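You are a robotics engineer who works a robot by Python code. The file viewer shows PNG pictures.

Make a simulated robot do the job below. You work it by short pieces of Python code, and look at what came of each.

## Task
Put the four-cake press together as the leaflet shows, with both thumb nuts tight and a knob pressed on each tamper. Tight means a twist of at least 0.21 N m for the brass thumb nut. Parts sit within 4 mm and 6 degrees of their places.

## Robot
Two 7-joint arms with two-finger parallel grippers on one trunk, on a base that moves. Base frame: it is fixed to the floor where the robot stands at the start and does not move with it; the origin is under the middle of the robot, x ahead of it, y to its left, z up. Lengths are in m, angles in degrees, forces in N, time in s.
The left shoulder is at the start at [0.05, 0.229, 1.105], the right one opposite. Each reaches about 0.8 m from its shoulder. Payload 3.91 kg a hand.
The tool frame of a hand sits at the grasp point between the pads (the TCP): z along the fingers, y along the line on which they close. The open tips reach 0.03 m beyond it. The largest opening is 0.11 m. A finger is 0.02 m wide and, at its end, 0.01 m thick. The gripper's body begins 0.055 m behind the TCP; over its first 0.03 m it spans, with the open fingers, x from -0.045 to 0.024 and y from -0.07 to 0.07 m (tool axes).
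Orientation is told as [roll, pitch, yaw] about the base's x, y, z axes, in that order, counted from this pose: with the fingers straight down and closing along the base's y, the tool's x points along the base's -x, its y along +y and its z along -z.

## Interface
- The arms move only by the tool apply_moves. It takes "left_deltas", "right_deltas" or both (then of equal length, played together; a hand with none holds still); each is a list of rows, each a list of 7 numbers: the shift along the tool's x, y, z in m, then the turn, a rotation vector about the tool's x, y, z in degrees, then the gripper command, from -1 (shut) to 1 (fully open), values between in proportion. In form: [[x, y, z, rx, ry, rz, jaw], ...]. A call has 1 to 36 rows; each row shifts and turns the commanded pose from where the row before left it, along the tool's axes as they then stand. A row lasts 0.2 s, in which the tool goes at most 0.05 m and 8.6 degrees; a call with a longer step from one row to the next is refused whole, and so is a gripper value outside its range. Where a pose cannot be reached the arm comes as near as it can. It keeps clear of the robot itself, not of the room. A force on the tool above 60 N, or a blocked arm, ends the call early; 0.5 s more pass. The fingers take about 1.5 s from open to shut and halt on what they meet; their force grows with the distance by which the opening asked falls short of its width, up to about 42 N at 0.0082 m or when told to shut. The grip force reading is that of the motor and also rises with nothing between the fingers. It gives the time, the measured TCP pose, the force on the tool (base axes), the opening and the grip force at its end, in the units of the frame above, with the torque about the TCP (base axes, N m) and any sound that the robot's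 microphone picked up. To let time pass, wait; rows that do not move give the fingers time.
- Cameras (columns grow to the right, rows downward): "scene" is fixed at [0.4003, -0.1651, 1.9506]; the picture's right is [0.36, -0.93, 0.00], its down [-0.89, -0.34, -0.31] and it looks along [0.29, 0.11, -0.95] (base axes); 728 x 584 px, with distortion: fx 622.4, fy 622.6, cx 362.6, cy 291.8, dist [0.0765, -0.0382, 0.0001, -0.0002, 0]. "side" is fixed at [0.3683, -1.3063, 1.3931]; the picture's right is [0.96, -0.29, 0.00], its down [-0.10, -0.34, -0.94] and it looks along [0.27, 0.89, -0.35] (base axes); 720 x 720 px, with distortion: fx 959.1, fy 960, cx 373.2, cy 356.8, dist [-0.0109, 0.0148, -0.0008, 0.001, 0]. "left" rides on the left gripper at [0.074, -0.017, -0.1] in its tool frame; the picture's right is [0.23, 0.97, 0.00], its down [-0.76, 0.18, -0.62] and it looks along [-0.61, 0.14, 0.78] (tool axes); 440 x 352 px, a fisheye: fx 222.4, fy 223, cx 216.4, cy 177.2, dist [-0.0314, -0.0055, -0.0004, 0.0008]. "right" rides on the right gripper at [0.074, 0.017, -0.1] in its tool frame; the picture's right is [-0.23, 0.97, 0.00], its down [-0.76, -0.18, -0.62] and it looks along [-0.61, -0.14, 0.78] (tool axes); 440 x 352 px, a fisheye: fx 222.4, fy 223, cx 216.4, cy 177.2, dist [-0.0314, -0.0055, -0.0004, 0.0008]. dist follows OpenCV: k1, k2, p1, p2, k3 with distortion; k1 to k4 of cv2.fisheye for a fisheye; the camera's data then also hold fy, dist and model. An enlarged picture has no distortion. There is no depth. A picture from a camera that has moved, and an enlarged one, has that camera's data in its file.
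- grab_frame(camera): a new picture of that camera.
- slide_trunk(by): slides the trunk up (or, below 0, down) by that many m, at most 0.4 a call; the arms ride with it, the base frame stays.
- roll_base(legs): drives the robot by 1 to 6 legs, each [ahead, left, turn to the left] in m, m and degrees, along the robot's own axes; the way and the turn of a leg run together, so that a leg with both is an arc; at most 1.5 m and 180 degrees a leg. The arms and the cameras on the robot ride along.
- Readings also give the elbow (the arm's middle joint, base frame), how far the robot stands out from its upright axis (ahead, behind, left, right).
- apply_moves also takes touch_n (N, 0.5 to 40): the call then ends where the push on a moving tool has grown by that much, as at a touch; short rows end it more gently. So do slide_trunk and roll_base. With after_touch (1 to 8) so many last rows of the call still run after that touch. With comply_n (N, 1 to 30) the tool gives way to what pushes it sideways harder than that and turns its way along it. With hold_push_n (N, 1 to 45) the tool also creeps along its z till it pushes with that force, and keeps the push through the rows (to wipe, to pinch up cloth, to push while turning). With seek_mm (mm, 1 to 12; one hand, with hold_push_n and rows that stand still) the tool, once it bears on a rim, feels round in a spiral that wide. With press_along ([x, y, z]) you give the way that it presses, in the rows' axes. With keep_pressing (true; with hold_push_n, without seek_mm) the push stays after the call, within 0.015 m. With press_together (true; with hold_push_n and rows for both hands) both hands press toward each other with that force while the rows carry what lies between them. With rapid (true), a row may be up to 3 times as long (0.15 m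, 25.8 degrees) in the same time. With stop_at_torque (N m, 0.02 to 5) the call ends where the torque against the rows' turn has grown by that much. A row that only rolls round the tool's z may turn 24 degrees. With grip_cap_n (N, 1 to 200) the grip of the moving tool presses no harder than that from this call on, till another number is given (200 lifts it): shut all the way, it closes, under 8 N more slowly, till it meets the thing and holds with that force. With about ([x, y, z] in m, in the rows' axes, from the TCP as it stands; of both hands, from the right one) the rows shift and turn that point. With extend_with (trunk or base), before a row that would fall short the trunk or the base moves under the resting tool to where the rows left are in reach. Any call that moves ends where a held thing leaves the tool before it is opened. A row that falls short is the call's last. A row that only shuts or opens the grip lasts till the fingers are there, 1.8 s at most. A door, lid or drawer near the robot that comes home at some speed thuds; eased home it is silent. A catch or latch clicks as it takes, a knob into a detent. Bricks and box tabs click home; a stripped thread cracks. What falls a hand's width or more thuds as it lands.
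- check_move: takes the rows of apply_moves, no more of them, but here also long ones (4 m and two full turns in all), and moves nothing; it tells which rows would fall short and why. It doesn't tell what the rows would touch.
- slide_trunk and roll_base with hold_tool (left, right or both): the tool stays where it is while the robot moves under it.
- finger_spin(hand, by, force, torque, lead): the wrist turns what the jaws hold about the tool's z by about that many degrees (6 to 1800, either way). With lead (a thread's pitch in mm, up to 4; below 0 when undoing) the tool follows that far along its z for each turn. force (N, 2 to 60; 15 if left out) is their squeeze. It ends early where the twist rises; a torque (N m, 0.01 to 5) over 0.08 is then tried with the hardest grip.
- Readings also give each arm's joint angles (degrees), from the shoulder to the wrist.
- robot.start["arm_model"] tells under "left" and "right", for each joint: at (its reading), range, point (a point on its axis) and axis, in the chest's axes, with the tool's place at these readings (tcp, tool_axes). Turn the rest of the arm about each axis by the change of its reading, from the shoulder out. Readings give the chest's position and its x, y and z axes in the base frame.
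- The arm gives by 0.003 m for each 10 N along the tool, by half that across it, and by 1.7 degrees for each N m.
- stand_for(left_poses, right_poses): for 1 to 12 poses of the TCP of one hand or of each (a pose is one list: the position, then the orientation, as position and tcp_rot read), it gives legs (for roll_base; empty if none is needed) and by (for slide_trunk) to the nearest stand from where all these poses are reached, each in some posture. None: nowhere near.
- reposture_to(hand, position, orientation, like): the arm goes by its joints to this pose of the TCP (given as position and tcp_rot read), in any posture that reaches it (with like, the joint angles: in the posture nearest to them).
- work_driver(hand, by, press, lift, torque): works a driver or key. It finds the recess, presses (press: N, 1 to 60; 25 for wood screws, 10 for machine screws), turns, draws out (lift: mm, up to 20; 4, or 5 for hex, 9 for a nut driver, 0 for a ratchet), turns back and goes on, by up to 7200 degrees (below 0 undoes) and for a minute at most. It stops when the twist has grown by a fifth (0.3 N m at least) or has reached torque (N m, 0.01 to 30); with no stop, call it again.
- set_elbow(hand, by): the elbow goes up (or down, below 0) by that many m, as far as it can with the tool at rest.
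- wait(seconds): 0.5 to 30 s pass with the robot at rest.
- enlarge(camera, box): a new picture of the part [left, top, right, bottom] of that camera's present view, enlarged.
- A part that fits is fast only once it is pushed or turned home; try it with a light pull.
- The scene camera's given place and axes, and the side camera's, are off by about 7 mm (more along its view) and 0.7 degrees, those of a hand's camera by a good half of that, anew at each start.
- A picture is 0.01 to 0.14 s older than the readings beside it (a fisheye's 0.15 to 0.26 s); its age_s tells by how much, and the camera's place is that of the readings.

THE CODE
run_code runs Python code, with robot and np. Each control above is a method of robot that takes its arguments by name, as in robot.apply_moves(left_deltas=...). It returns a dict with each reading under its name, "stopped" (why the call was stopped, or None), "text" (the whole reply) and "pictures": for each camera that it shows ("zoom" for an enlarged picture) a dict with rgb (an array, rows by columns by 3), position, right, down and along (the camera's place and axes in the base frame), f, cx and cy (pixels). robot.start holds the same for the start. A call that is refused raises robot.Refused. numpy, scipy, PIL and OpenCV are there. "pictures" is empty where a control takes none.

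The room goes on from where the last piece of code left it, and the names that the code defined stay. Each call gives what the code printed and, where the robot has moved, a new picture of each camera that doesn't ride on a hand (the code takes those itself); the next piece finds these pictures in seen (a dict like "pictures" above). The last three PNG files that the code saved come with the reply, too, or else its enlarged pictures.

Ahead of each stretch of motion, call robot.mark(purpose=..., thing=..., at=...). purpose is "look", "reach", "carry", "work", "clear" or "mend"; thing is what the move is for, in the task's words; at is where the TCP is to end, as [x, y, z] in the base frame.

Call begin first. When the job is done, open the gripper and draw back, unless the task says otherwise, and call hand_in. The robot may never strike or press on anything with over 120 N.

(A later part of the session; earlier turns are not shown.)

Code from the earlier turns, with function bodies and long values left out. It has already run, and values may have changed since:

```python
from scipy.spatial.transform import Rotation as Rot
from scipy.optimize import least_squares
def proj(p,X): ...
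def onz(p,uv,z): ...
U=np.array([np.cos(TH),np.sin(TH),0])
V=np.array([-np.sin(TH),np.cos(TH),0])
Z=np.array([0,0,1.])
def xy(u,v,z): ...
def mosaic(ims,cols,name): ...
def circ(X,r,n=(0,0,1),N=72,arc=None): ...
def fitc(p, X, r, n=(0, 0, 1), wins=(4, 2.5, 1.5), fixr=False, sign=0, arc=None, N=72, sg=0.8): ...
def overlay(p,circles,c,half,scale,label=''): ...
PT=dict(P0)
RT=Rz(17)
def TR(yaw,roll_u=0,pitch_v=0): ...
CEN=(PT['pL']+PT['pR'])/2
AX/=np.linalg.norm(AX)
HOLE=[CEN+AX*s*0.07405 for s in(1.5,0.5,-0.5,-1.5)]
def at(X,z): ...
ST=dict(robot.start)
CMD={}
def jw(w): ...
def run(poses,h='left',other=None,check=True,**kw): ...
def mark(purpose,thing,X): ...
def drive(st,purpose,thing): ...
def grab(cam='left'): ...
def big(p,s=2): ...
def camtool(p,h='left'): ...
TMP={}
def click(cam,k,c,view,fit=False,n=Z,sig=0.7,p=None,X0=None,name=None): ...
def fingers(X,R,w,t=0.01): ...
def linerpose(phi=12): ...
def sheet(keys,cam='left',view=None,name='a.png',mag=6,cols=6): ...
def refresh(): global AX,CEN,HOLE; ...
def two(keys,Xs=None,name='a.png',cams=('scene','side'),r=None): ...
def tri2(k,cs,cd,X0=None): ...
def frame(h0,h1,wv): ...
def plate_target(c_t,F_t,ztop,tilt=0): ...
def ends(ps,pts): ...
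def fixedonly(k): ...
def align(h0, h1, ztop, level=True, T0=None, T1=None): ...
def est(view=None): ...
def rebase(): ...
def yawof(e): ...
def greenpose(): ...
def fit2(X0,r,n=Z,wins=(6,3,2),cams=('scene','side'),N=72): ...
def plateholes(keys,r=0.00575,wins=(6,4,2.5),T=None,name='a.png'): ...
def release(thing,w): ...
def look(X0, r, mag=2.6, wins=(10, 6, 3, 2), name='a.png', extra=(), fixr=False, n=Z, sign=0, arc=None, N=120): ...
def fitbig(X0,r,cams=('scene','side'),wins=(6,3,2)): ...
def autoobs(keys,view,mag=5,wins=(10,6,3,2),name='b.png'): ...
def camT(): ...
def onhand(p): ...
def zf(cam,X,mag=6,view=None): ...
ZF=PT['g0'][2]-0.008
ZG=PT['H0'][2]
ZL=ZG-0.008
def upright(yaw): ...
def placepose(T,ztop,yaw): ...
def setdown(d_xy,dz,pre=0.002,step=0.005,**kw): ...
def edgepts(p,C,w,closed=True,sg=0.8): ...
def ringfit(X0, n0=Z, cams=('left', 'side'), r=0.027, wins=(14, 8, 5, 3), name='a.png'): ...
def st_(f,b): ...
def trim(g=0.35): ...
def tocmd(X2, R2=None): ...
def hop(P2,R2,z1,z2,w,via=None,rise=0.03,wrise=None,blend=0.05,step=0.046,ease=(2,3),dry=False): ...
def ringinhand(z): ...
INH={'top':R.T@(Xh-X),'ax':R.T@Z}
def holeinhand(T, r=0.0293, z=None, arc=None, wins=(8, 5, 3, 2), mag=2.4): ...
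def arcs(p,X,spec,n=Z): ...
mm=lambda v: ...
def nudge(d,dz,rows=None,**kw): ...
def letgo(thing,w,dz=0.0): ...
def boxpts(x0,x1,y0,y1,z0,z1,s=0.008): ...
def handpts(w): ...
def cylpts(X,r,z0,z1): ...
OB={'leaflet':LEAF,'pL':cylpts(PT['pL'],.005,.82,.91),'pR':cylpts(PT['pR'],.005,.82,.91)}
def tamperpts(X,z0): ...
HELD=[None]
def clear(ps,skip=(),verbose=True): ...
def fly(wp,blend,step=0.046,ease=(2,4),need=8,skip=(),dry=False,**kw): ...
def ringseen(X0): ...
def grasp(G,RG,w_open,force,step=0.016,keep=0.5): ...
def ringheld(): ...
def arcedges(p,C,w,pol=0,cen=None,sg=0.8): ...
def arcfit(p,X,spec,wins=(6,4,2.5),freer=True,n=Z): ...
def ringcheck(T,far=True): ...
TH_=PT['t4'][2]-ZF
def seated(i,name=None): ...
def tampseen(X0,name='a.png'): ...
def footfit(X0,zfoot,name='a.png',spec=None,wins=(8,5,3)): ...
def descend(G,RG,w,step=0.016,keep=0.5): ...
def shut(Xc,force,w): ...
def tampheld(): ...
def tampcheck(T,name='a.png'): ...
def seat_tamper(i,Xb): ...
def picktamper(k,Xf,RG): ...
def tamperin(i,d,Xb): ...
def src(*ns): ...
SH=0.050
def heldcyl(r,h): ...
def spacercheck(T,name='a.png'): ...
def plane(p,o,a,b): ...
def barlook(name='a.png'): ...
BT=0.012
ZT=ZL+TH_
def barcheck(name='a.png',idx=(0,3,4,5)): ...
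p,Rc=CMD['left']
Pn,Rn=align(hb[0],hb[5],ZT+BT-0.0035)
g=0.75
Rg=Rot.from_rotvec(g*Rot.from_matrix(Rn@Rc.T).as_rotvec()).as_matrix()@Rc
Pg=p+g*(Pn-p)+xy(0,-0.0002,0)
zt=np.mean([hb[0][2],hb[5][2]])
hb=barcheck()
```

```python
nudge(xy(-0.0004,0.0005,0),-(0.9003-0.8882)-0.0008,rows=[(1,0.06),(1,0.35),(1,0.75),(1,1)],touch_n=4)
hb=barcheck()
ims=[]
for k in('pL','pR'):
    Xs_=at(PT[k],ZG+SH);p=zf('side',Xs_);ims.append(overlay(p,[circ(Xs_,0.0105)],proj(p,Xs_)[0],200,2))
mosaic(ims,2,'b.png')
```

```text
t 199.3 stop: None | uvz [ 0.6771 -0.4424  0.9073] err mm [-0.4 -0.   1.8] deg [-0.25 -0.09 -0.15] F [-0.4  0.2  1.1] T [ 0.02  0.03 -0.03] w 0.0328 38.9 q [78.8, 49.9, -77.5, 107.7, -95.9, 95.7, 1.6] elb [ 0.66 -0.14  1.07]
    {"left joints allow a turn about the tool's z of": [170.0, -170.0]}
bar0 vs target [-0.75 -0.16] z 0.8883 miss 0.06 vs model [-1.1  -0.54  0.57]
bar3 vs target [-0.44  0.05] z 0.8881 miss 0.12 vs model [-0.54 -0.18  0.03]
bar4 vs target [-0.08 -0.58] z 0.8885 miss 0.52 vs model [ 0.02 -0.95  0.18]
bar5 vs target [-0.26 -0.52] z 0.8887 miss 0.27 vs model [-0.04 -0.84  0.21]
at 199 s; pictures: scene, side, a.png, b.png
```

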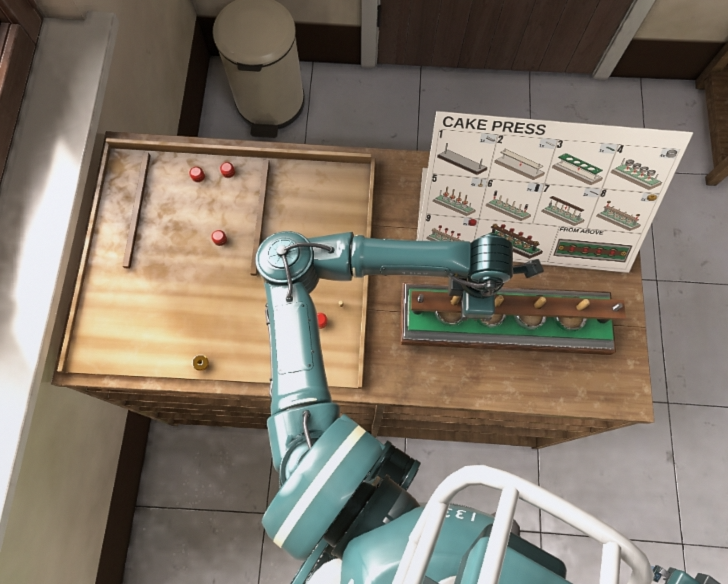

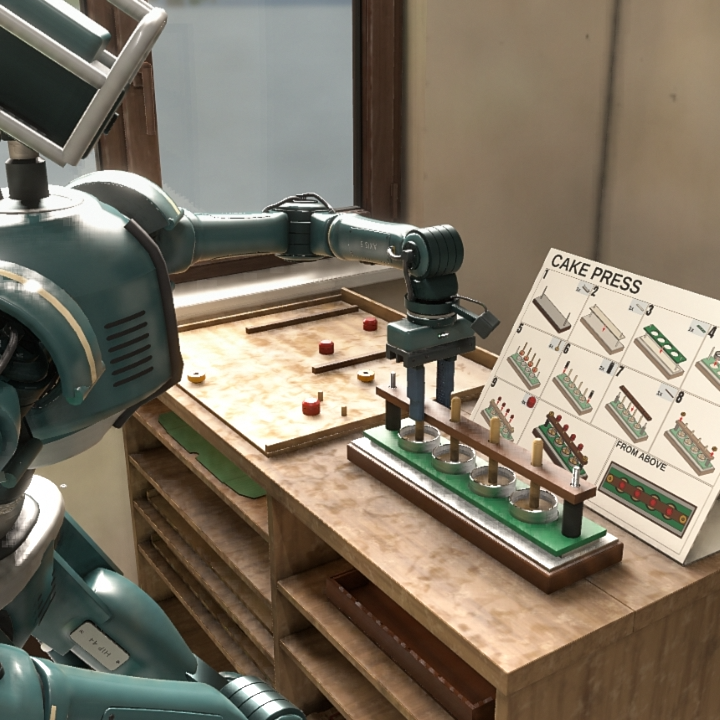

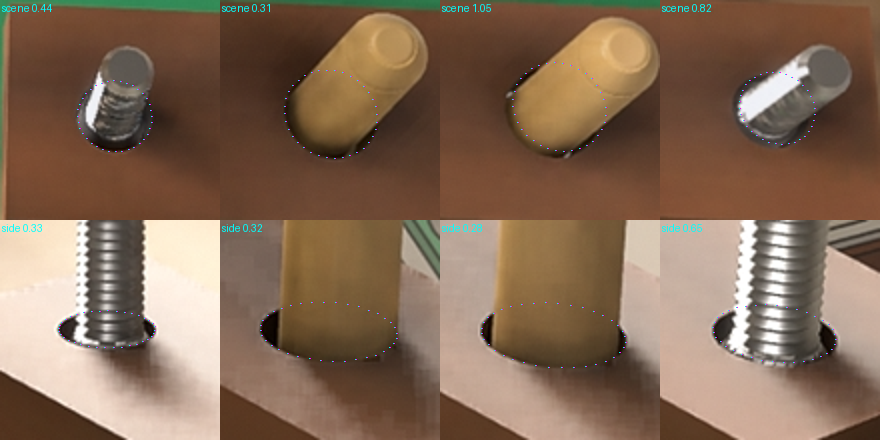

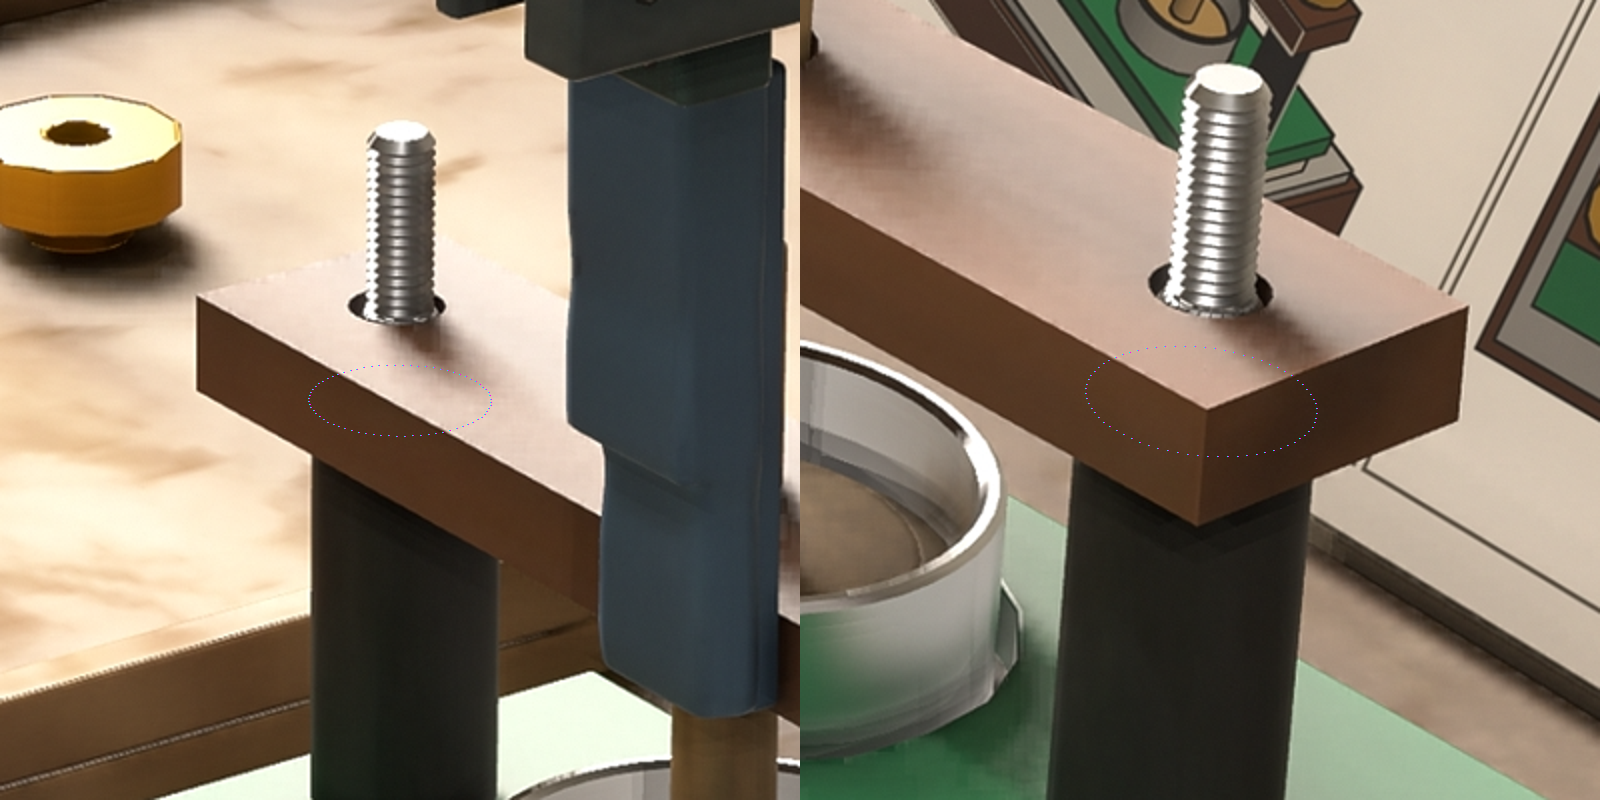

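```python
def poly(X,Rv,a0,n=12,N=8):
    A=np.radians(a0+np.arange(n+1)*360/n);Pv=[X+Rv*(np.cos(a)*U+np.sin(a)*V) for a in A]
    return [np.array([a_+(b_-a_)*f for f in np.linspace(0.12,0.88,N)]) for a_,b_ in zip(Pv[:-1],Pv[1:])]
def polyfit(p,X,Rv=0.015,sides=None,wins=(5,3,2),a0s=(0,7.5,15,22.5)):
    best=None
    for a0 in a0s:
        Xc=np.array(X);rv=Rv;a=a0
        for w in wins:
            E=[arcedges(p,C,w) for C in poly(Xc,rv,a)]
            def res(x): return np.concatenate([wt*((proj(p,C)-e)*nn).sum(1) for C,(e,nn,wt) in zip(poly(Xc+xy(x[0]*1e-3,x[1]*1e-3,0),rv+x[2]*1e-3,a+x[3]),E)])
            so=least_squares(res,np.zeros(4),loss='cauchy',f_scale=0.4);x=so.x
            Xc=Xc+xy(x[0]*1e-3,x[1]*1e-3,0);rv+=x[2]*1e-3;a+=x[3]
        if best is None or so.cost<best[0]: best=(so.cost,Xc,rv,a%30)
    return best
ims=[]
for k in('n1','n2'):
    for cam in('scene','side'):
        p=zf(cam,PT[k]);c,Xc,rv,a=polyfit(p,PT[k]);print(k,cam,round(c,2),mm(Xc-PT[k]),round(rv*2000,2),round(a,1))
        ims.append(overlay(p,poly(Xc,rv,a),proj(p,PT[k])[0],80,3,k+cam))
mosaic(ims,4,'a.png')
```

```text
n1 scene 7.75 [-0.42 -0.27  0.  ] 28.42 12.8
n1 side 5.15 [-0.42 -1.07  0.  ] 28.76 13.3
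n2 scene 12.38 [0.79 0.69 0.  ] 28.67 14.9
n2 side 4.84 [-0.87 -0.52  0.  ] 28.62 14.0
at 199 s; pictures: a.png
```

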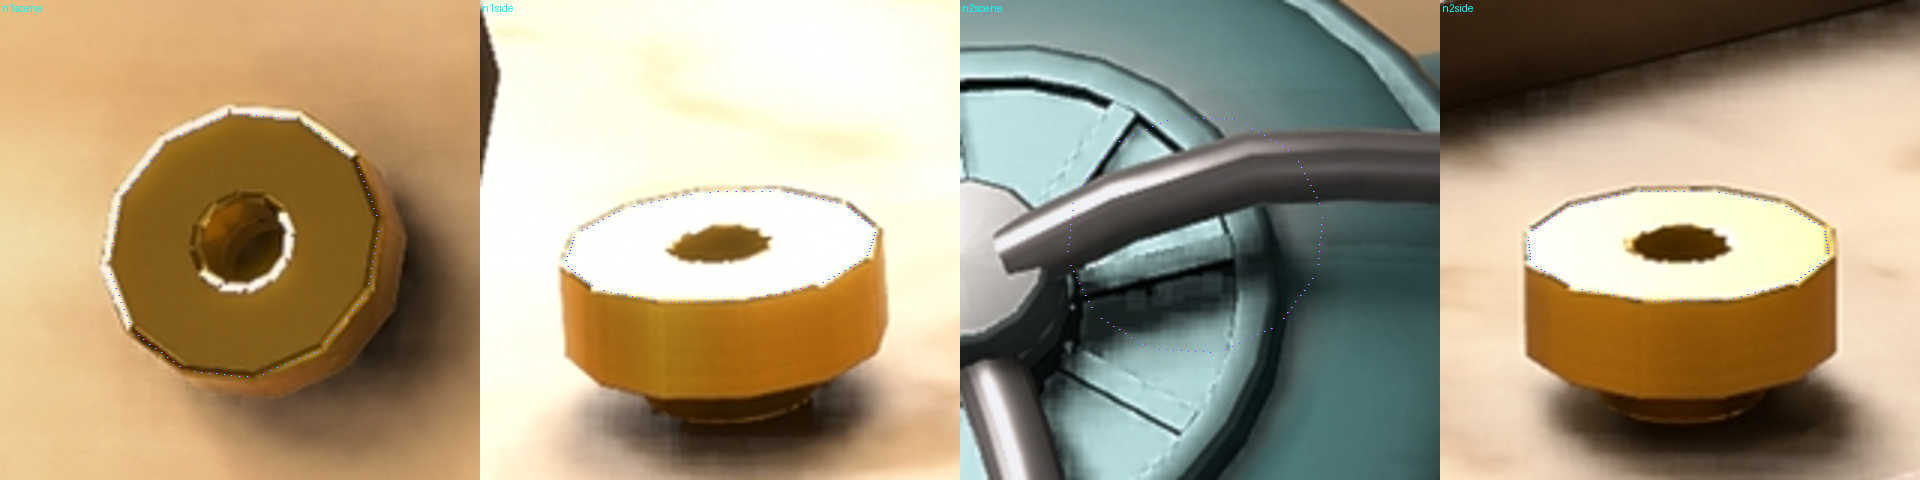

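```python
letgo('guide bar',0.046); HELD[0]=None
ZB=0.8883
Fw=np.c_[-AX,np.cross(Z,-AX),Z];OB['bar']=at(CEN,ZB)+boxpts(-.188,.188,-.017,.017,-.012,0,0.004)@Fw.T
S=PT['n2']+xy(-0.0005,-0.0003,0);RG=TR(179);G=at(S,ZF+0.034)
p,R=CMD['left']
mark('reach','first brass thumb nut',G)
wp=[(at(p,0.975),R,jw(0.046)),(xy(0.72,-0.27,0.965),TR(130),jw(0.046)),(G+Z*0.06,RG,jw(0.046)),(G+Z*0.024,RG,jw(0.046))]
r=fly(wp,0.035,need=4)
def nutlook(X0,name='a.png',a0s=(0,7.5,15,22.5),wins=(10,6,3,2)):
    p=zf('left',X0,4);Xh,rr,e=fitc(p,X0,0.0053,Z,wins=(12,8,4,2.5));Xh=onz(p,proj(p,Xh)[0],X0[2])
    c,Xc,rv,a=polyfit(p,X0,0.0143,wins=wins,a0s=a0s);print('nut poly',mm(Xc-X0),round(rv*2000,2),round(a,1),round(c,1),'| hole',mm(Xh-X0),round(rr*2000,2),round(e,2))
    if name: overlay(p,poly(Xc,rv,a)+[circ(Xh,rr)],(220,220),220,2).save(name)
    return Xc,a,Xh
if r:
    Xn,an,Xh=nutlook(S)
    two(['T0','T1','T2','T3','pL','pR'],{**{f'T{i}':at(HOLE[i],ZL+TH_) for i in range(4)},'pL':PT['pL'],'pR':PT['pR']},r=0.0029,name='b.png')
```

```text
t 199.9 stop: None | uvz [ 0.6774 -0.4432  0.9065] err mm [-0.1 -0.8  1. ] deg [-0.25 -0.09 -0.15] F [ 0.4 -0.2  1.1] T [-0.   -0.01  0.04] w 0.0462 0.0 q [78.7, 49.8, -77.5, 107.7, -96.0, 95.6, 1.6] elb [ 0.66 -0.14  1.07]
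    {'left_mean force': [0.05, 0.08, -0.07], 'right_mean force': [-0.05, 0.37, 0.03], "left joints allow a turn about the tool's z of": [170.0, -170.0]}
clearance mm {'bar': 5, 'n2': 15, 'T0': 19, 'pL': 28, 'R0': 38, 'T1': 41, 'R1': 43}
t 203.8 stop: None | uvz [ 0.7949 -0.1134  0.8475] err mm [-0.   1.7  1.4] deg [-0.  -0.2 -0. ] F [ 0.2 -0.5  0.1] T [0.01 0.02 0.01] w 0.0462 0.0 q [64.8, 91.5, -77.8, 92.8, -90.1, 76.7, 34.6] elb [0.55 0.04 1.1 ]
    {"left joints allow a turn about the tool's z of": [200.0, -130.0]}
nut poly [-0.74  1.52  0.  ] 28.89 13.3 8.3 | hole [-0.4  1.   0. ] 10.07 0.48
at 204 s; pictures: scene, side, a.png, b.png
```

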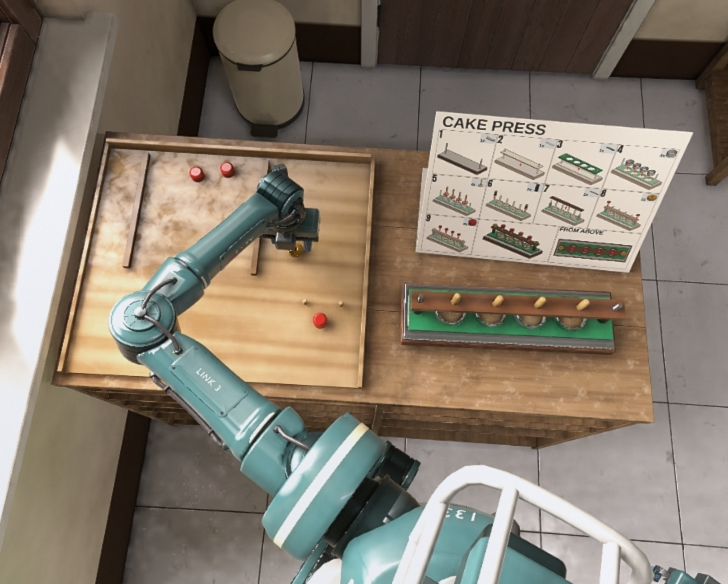

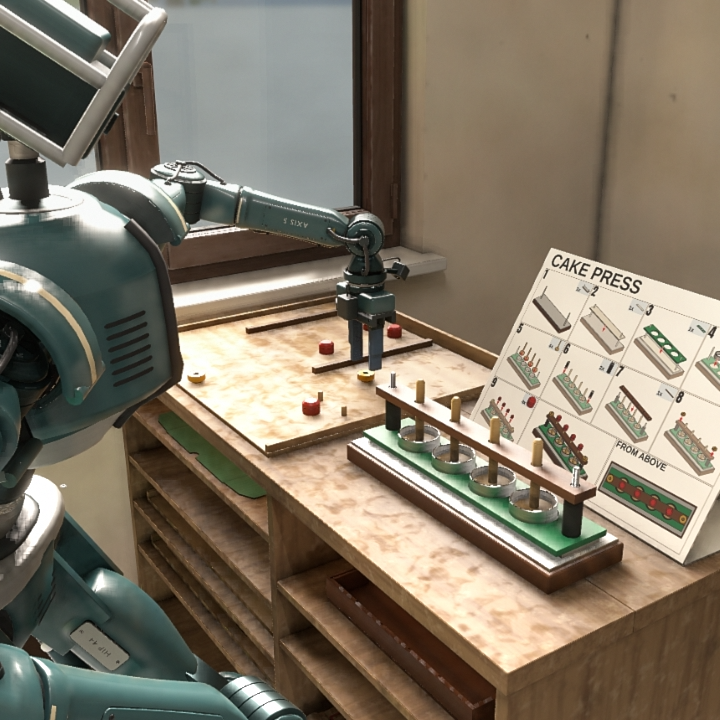

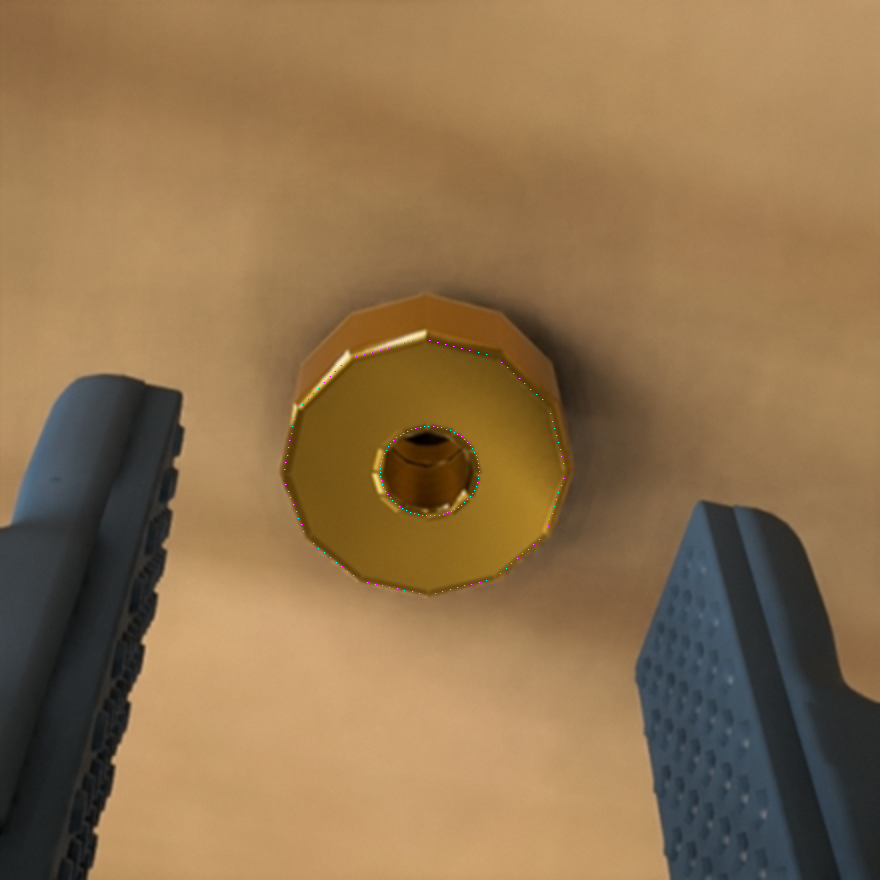

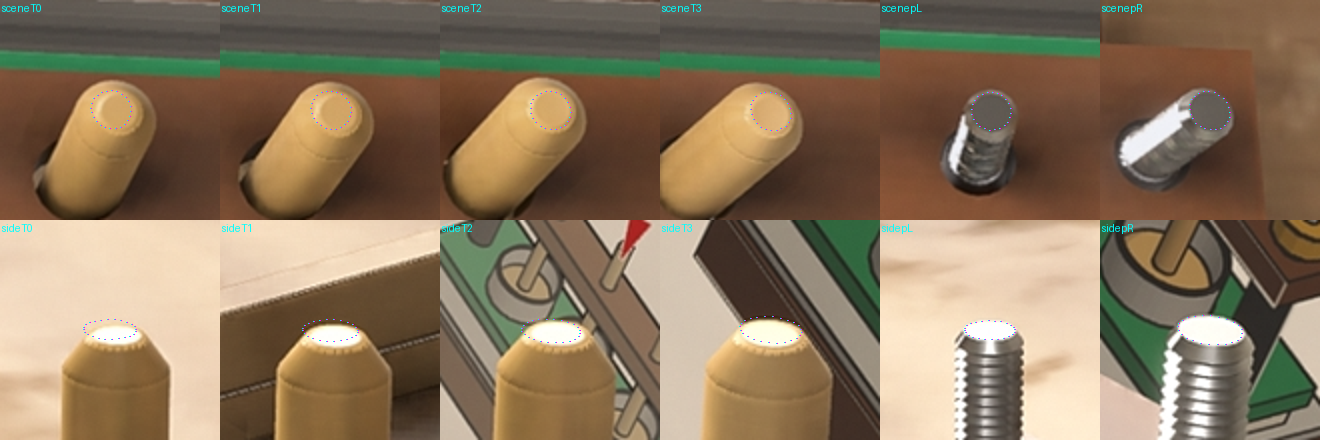

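```python
G=at((Xn+Xh)/2,ZF+0.034);RG=TR(178.5)
descend(G,RG,0.038,keep=0.4)
Xn,an,Xh=nutlook(at(G,PT['n2'][2]),name=None,a0s=(13.3,))
def shut2(Xc,force,w,gx=0.6,gy=0.7):
    X,R=est();p,Rc=CMD['left'];e=R.T@(at(Xc-X,0));print('centre in tool',np.round(e*1e3,2),'tips',round((X[2]-0.03-ZF)*1e3,1))
    d=R[:,0]*e[0]*gx+R[:,1]*e[1]*gy
    run([(p+d,Rc,jw(w)),(p+d,Rc,-1)],grip_cap_n=force)
shut2((Xn+Xh)/2,25,0.032)
Xn,an,Xh=nutlook(Xn,a0s=(13.3,),wins=(6,3,2))
X,R=est();INH['top']=R.T@((Xn+Xh)/2-X);INH['ax']=R.T@Z;print(INH['top'],INH['ax'])
```

```text
t 204.7 stop: None | uvz [ 0.7945 -0.1135  0.8217] err mm [0.2 0.8 0. ] deg [-0.1  0.1 -0. ] F [ 0.8 -0.5 -0.4] T [ 0.    0.01 -0.02] w 0.038 0.1 q [62.4, 90.0, -79.4, 90.9, -90.1, 73.2, 33.5] elb [0.55 0.04 1.1 ]
    {"left joints allow a turn about the tool's z of": [200.0, -130.0]}
nut poly [ 1.02 -0.01  0.  ] 29.25 14.1 8.9 | hole [ 1.23 -0.19  0.  ] 10.09 0.52
centre in tool [ 0.35  1.06 -0.  ] tips 4.0
t 205.7 stop: None | uvz [ 0.795  -0.1137  0.8236] err mm [0.5 1.3 1.9] deg [-0.1  0.1 -0. ] F [-0.2  0.1  2.9] T [ 0.04 -0.04 -0.02] w 0.0271 24.7 q [62.5, 90.1, -79.3, 91.1, -90.1, 73.2, 33.7] elb [0.55 0.04 1.1 ]
    {"left joints allow a turn about the tool's z of": [200.0, -130.0]}
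nut poly [-0.69  0.32  0.  ] 29.4 5.9 8.9 | hole [-0.67  0.41  0.  ] 9.45 0.48
[-0.0002 -0.0006  0.02  ] [-0.0029  0.0023 -1.    ]
at 206 s; pictures: scene, side, a.png
```

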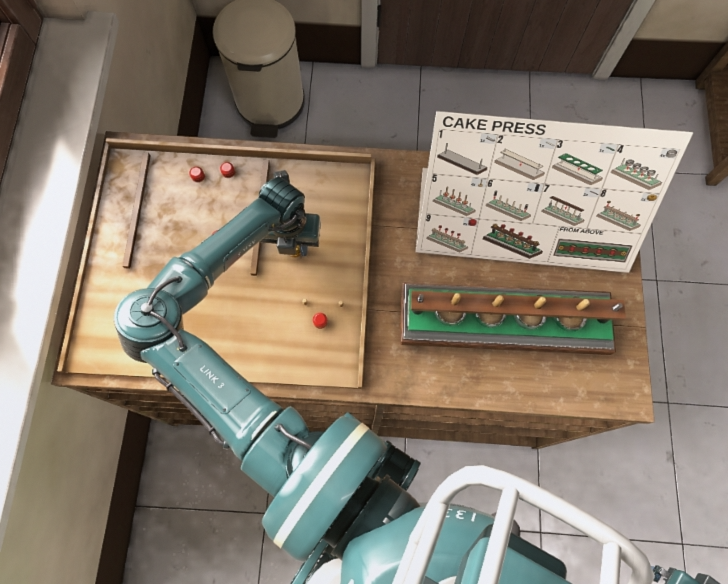

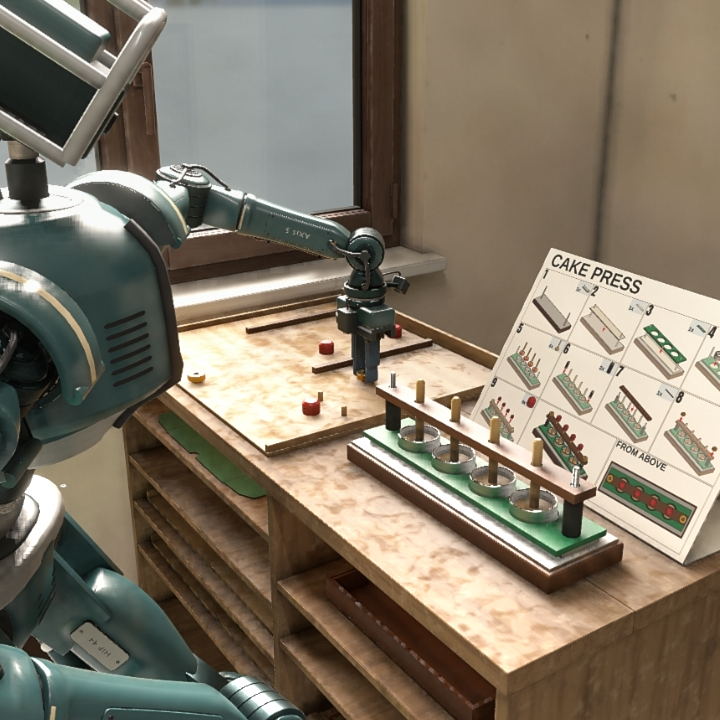

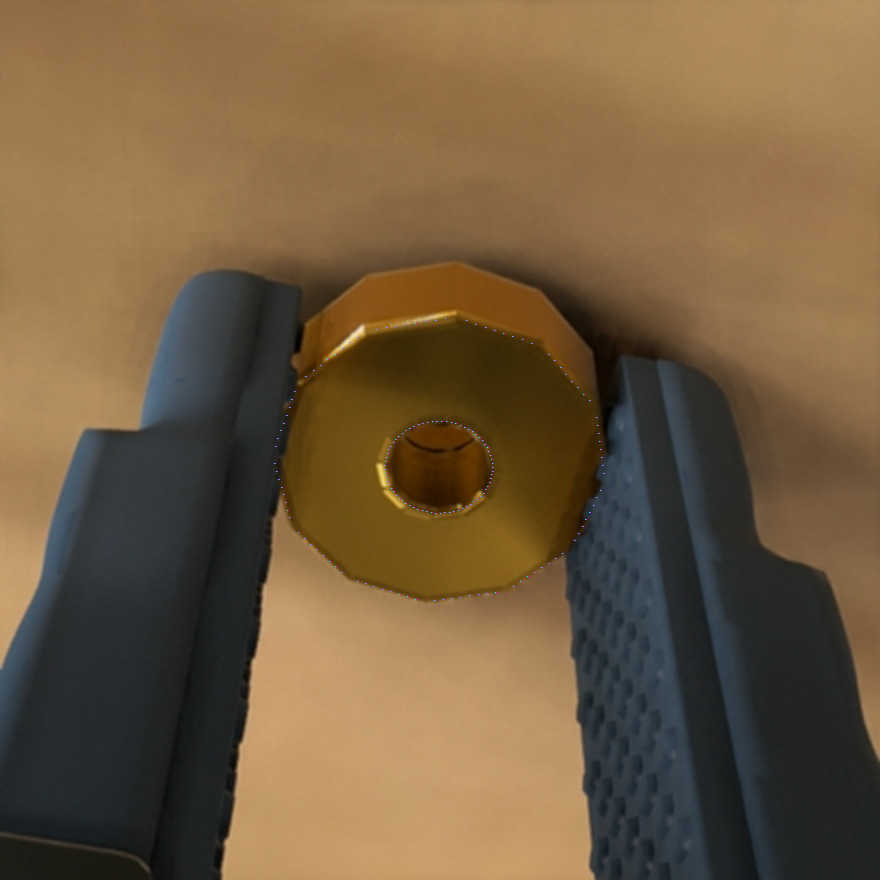

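```python
NH=0.015
INH['top'][1]=-0.0002;INH['ax']=np.array([0,0,-1.0])
OB.pop('n2',None);HELD[0]=heldcyl(0.015,NH)
T=PT['pR'];P,RP=placepose(T,T[2]+NH+0.004,185)
p,R=CMD['left']
mark('carry','first brass thumb nut',P-Z*0.006)
wp=[(at(p,0.87),R,-1),(xy(0.72,-0.25,0.98),TR(181),-1),(at(P,0.98),RP,-1),(P,RP,-1)]
r=fly(wp,0.03,need=3)
def nutcheck(T,name='a.png'):
    X,R=est();top=X+R@INH['top'];ax=R@INH['ax'];bot=top-ax*NH;ims=[]
    print('model bottom',mm(bot-T))
    for cam,mag in(('left',4),('side',6),('scene',6)):
        p=zf(cam,at(T,T[2]),mag);TMP[cam]=p;c=proj(p,T)[0]
        C=[circ(top,0.0146,N=48),circ(top,0.0048,N=24),circ(top-ax*0.010,0.015,N=48),circ(bot,0.008,N=32),circ(T,0.0029,N=16),circ(at(T,ZB),0.00555,N=24)]
        ims.append(overlay(p,C,c,160,2,cam))
    mosaic(ims,3,name)
if r: nutcheck(T)
```

```text
clearance mm {'pR': 11, 'T2': 25, 'T3': 25, 'T1': 25, 'bar': 25, 'T0': 25, 'pL': 37, 'SR': 38}
t 210.0 stop: None | uvz [ 0.6789 -0.7018  0.9459] err mm [-2.4  0.8 -2.8] deg [0.1  0.01 0.  ] F [-0.4 -0.8 -1.2] T [ 0.   -0.02  0.02] w 0.0271 25.4 q [89.6, -3.5, -81.7, 40.0, -96.7, 95.2, 82.4] elb [ 0.59 -0.41  1.11]
    {"left joints allow a turn about the tool's z of": [250.0, -90.0]}
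model bottom [-2.35  0.35  1.93]
at 210 s; pictures: scene, side, a.png
```

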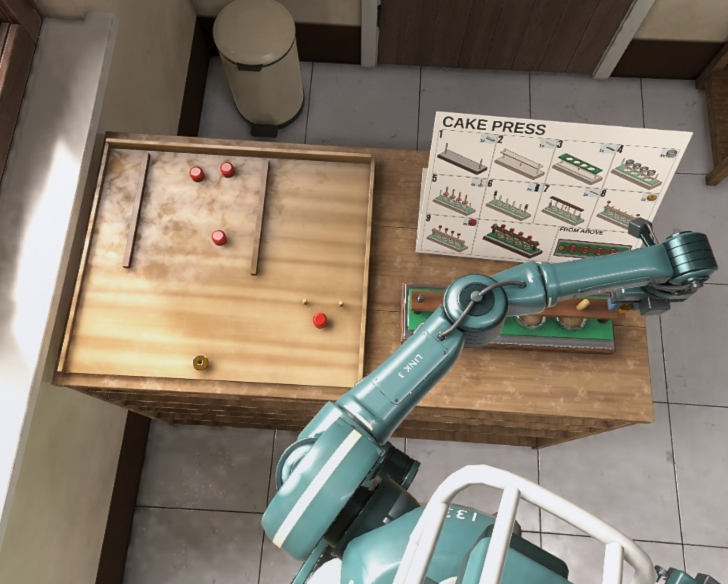

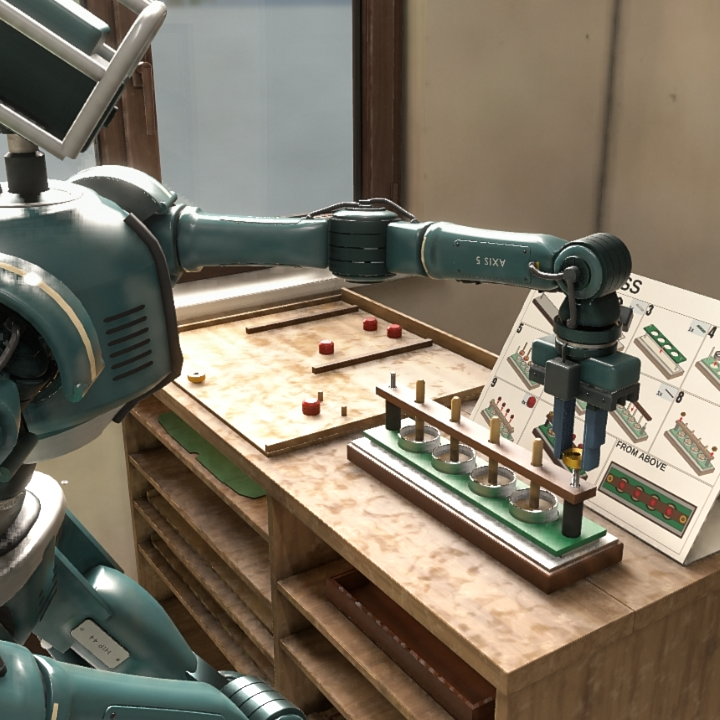

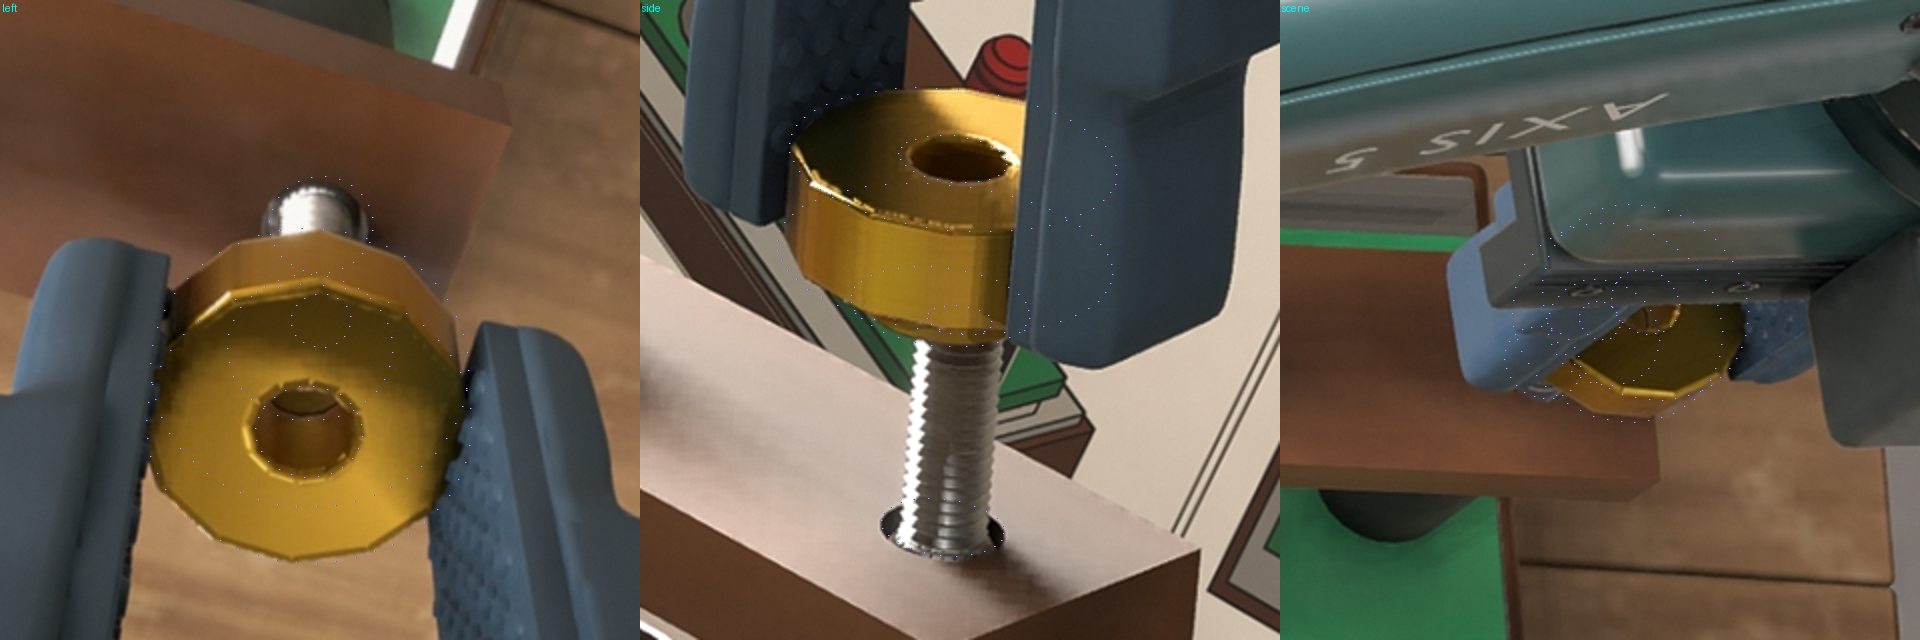

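```python
nudge(xy(0.0012,0,0),-0.001,rows=[(1,1)])
nutcheck(T)
def nutpos(T):
    X,R=est();top=X+R@INH['top'];p=TMP['side'];Xc,rr,e=fitc(p,top,0.005,Z,wins=(6,4,2.5));o_=onz(p,proj(p,Xc)[0],top[2])
    d=T-p['position'];d[2]=0;d/=np.linalg.norm(d);rt=np.cross(d,Z)
    print('side: hole centre',mm(o_-T),'across view',round((o_-T)@rt*1e3,2),'along',round((o_-T)@d*1e3,2),'dia',round(rr*2000,1),round(e,2));return o_
nutpos(T)
```

```text
t 210.7 stop: None | uvz [ 0.6799 -0.7023  0.9463] err mm [-2.5  0.4 -1.4] deg [0.1  0.01 0.  ] F [ 0.3 -0.5 -0.6] T [-0.01  0.    0.05] w 0.0271 25.1 q [89.6, -3.5, -81.7, 39.8, -96.7, 95.1, 82.1] elb [ 0.59 -0.41  1.11]
    {"left joints allow a turn about the tool's z of": [250.0, -90.0]}
model bottom [-1.62  0.36  1.8 ]
side: hole centre [-1.31 -0.32 16.8 ] across view -0.65 along -1.18 dia 8.8 0.41
at 211 s; pictures: scene, side, a.png
```

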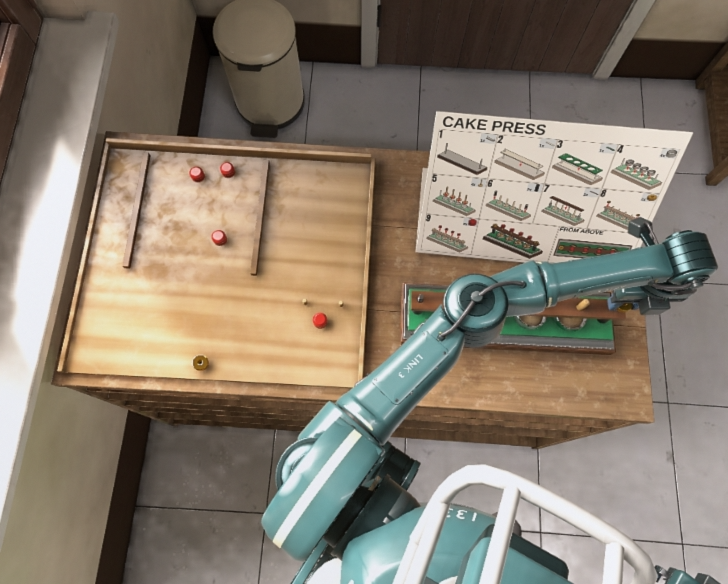

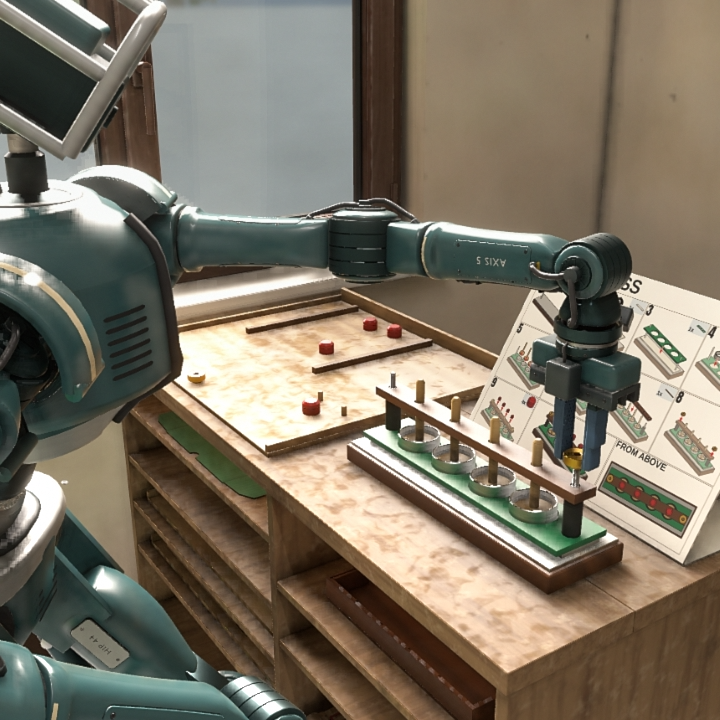

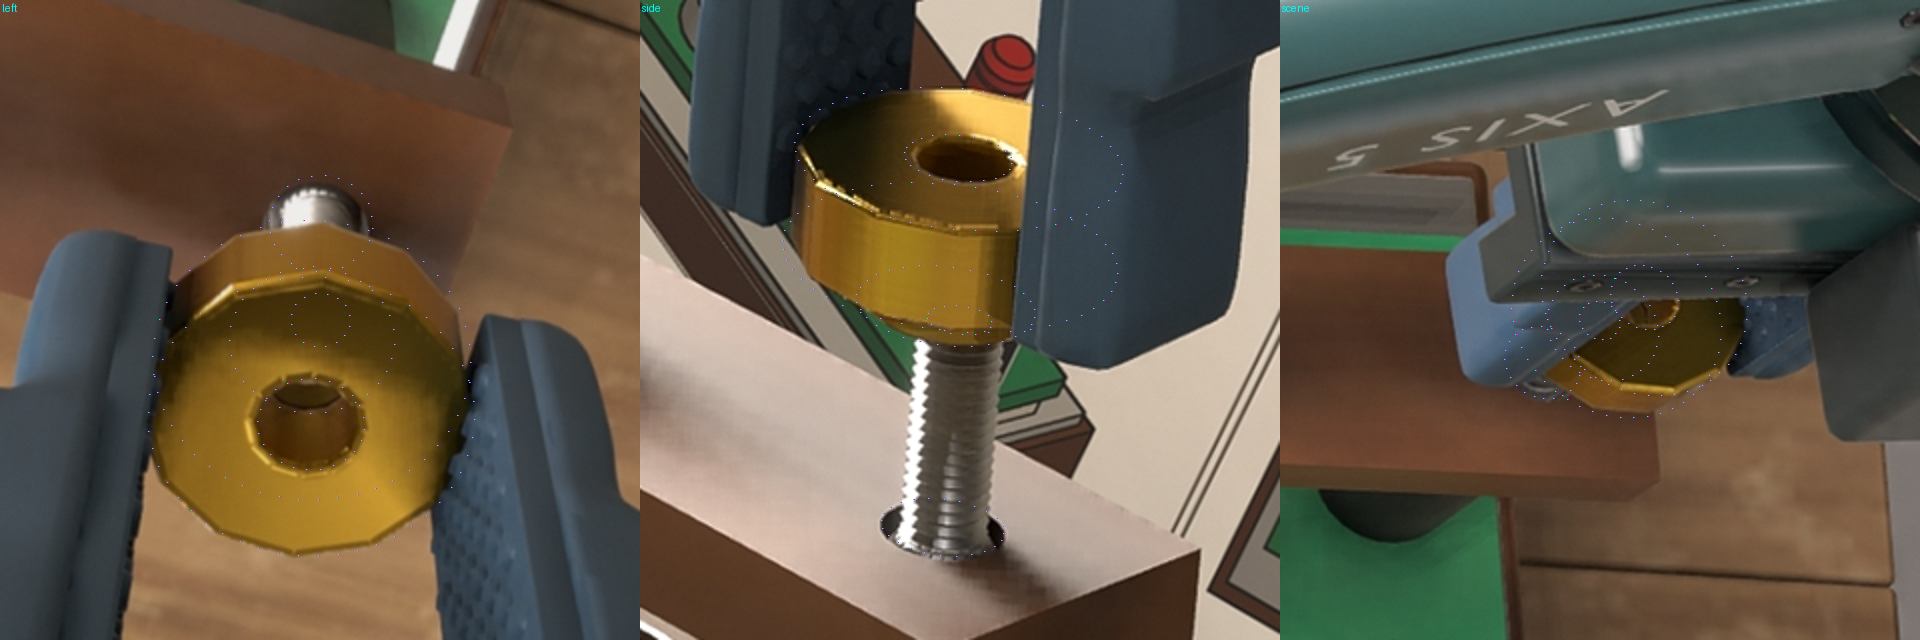

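```python
nudge(xy(0.0011,0.0002,0),-0.009,rows=[(1,0.08),(1,0.25),(1,0.45),(1,0.65),(1,0.85),(1,1)],touch_n=3)
nutcheck(T);nutpos(T);print(ST['text'][-700:])
```

```text
t 212.1 stop: stopped in row 5 (left hand): the force on the tool changed by as much as was asked; the commanded pose now lies on the row's line, as far along as the tool got | uvz [ 0.6815 -0.7027  0.944 ] err mm [0. 0. 0.] deg [0. 0. 0.] F [0.8 0.1 0. ] T [0. 0. 0.] w 0.0271 24.7 q [89.6, -4.1, -81.8, 38.3, -96.8, 94.9, 81.2] elb [ 0.59 -0.42  1.11]
    {"left joints allow a turn about the tool's z of": [250.0, -90.0], 'stopped in row 5 (left hand)': "the force on the tool changed by as much as was asked; the commanded pose now lies on the row's line, as far along as the tool got"}
model bottom [ 0.66 -0.83 -0.04]
side: hole centre [ 1.78 -0.74 14.96] across view 1.75 along 0.81 dia 8.7 0.36
ight_wrist_force: [-0.5, 0.1, 0.4]
right_ft_torque: [-0.02, 0.03, 0.03]
right_grip_width: 0.1101
right_grasp_force: 0.0
right_joint angles: [47.3, 82.4, -91.0, 116.9, -118.3, 55.2, -136.4]
right_elbow: [0.2212, -0.8375, 1.0684]
left joints allow a turn about the tool's z of: [250.0, -90.0]
trunk travel left (down, up): [-0.332, 0.171]
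robot x, y, heading: [0.2877, -0.3007, -17.3]
stands out: [0.662, 0.295, 0.295, 0.595]
chest position: [0.2914, -0.3, 1.1123]
chest axes: [[0.9554, -0.2955, 0.0], [0.2955, 0.9554, 0.0], [0.0, 0.0, 1.0]]
stopped in row 5 (left hand): the force on the tool changed by as much as was asked; the commanded pose now lies on the row's line, as far along as the tool got
at 212 s; pictures: scene, side, a.png
```

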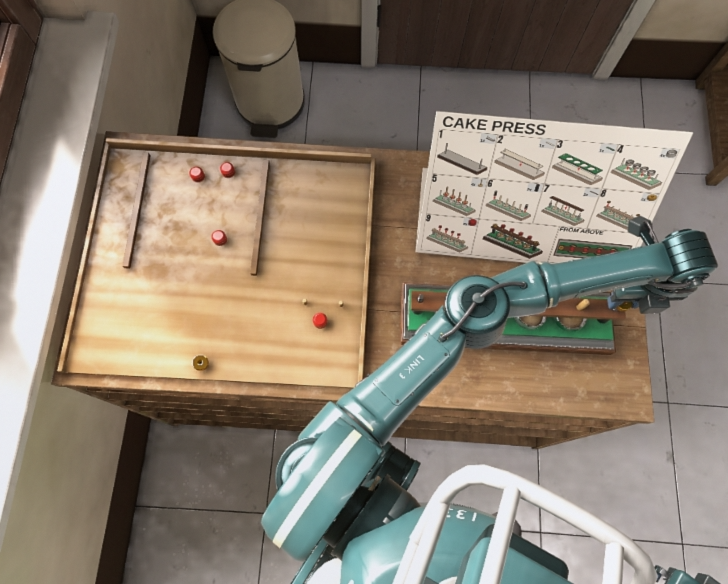

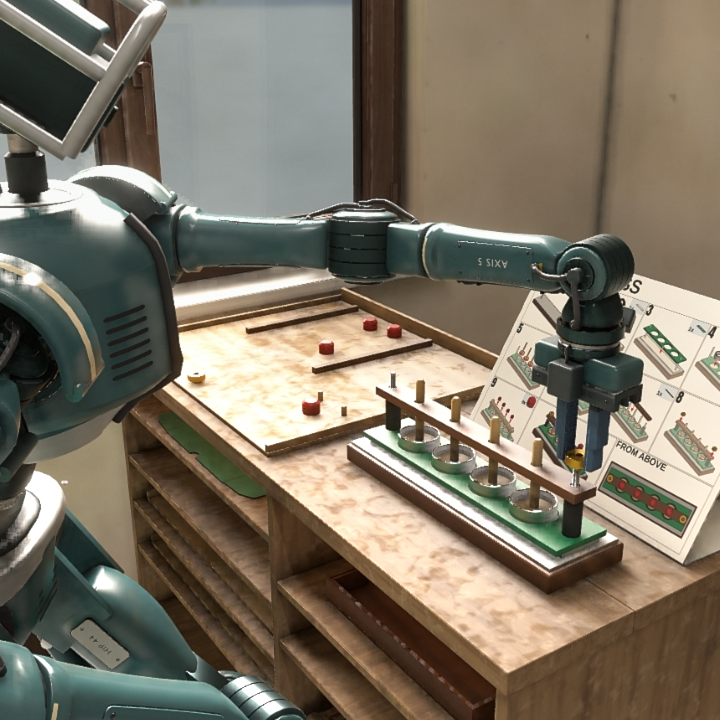

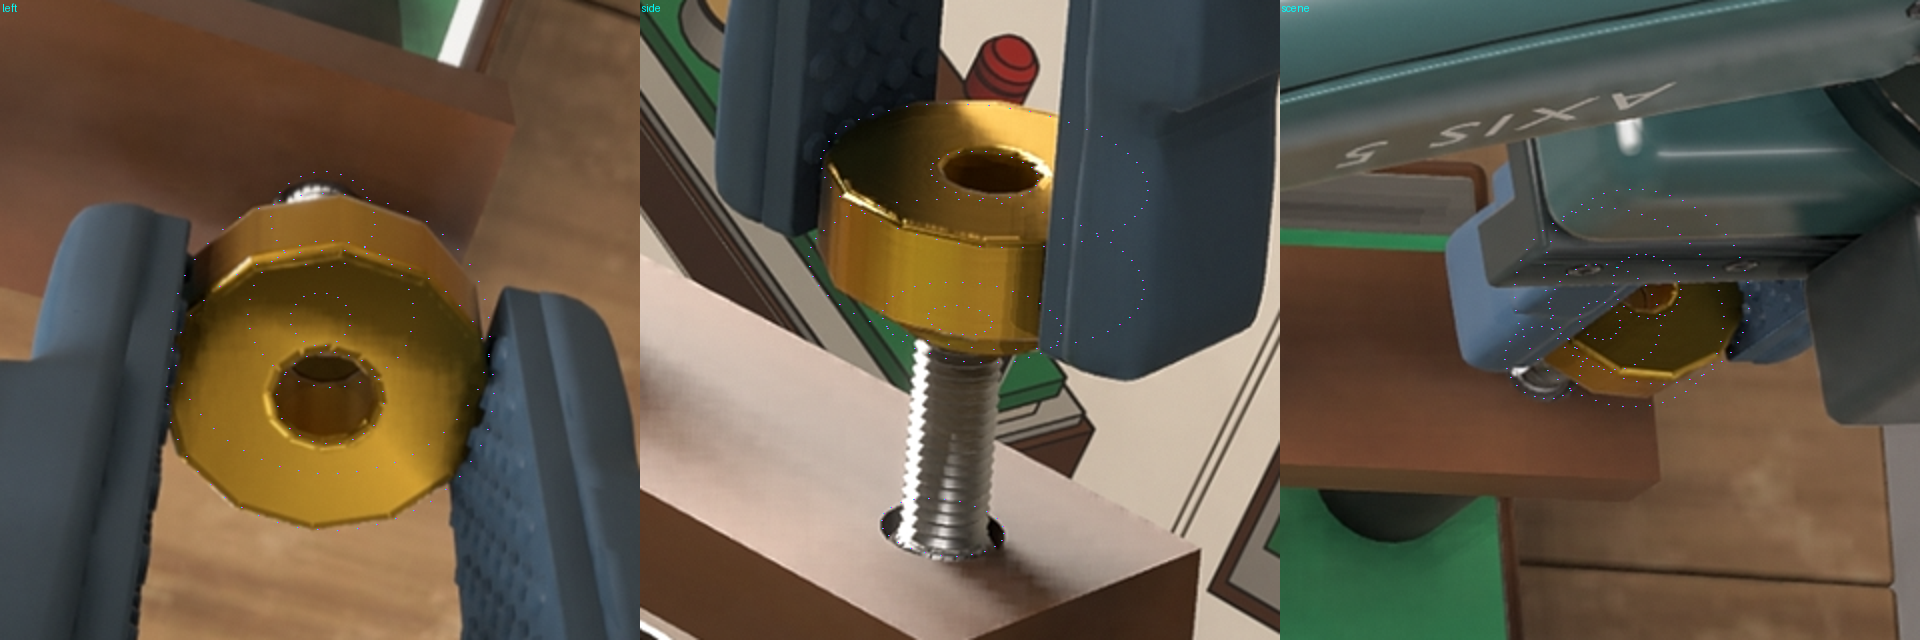

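```python
nudge(xy(-0.0011,0.0010,0),0,rows=[(0.5,0),(1,0),(1,0),(1,0)],hold_push_n=3)
nutcheck(T);nutpos(T);print(ST['text'][-400:])
```

```text
t 213.0 stop: None | uvz [ 0.6813 -0.7021  0.9426] err mm [0. 0. 0.] deg [0. 0. 0.] F [-0.7 -0.3 -1.3] T [-0.04  0.02  0.  ] w 0.0271 25.4 q [89.3, -3.5, -81.8, 39.5, -96.8, 94.8, 81.9] elb [ 0.59 -0.42  1.11]
    {'left_mean force': [-0.36, -0.6, -0.23], 'right_mean force': [0.11, 0.07, 0.22], "left joints allow a turn about the tool's z of": [250.0, -90.0]}
model bottom [-0.41  0.72 -1.69]
side: hole centre [-0.63 -0.64 13.31] across view 0.05 along -0.89 dia 8.9 0.41
.0, 116.9, -118.3, 55.2, -136.4]
right_elbow: [0.2212, -0.8375, 1.0684]
left joints allow a turn about the tool's z of: [250.0, -90.0]
trunk travel left (down, up): [-0.332, 0.171]
robot x, y, heading: [0.2877, -0.3007, -17.3]
stands out: [0.661, 0.295, 0.295, 0.595]
chest position: [0.2914, -0.3001, 1.1122]
chest axes: [[0.9553, -0.2955, -0.0001], [0.2955, 0.9553, 0.0001], [0.0001, -0.0001, 1.0]]
at 213 s; pictures: scene, side, a.png
```

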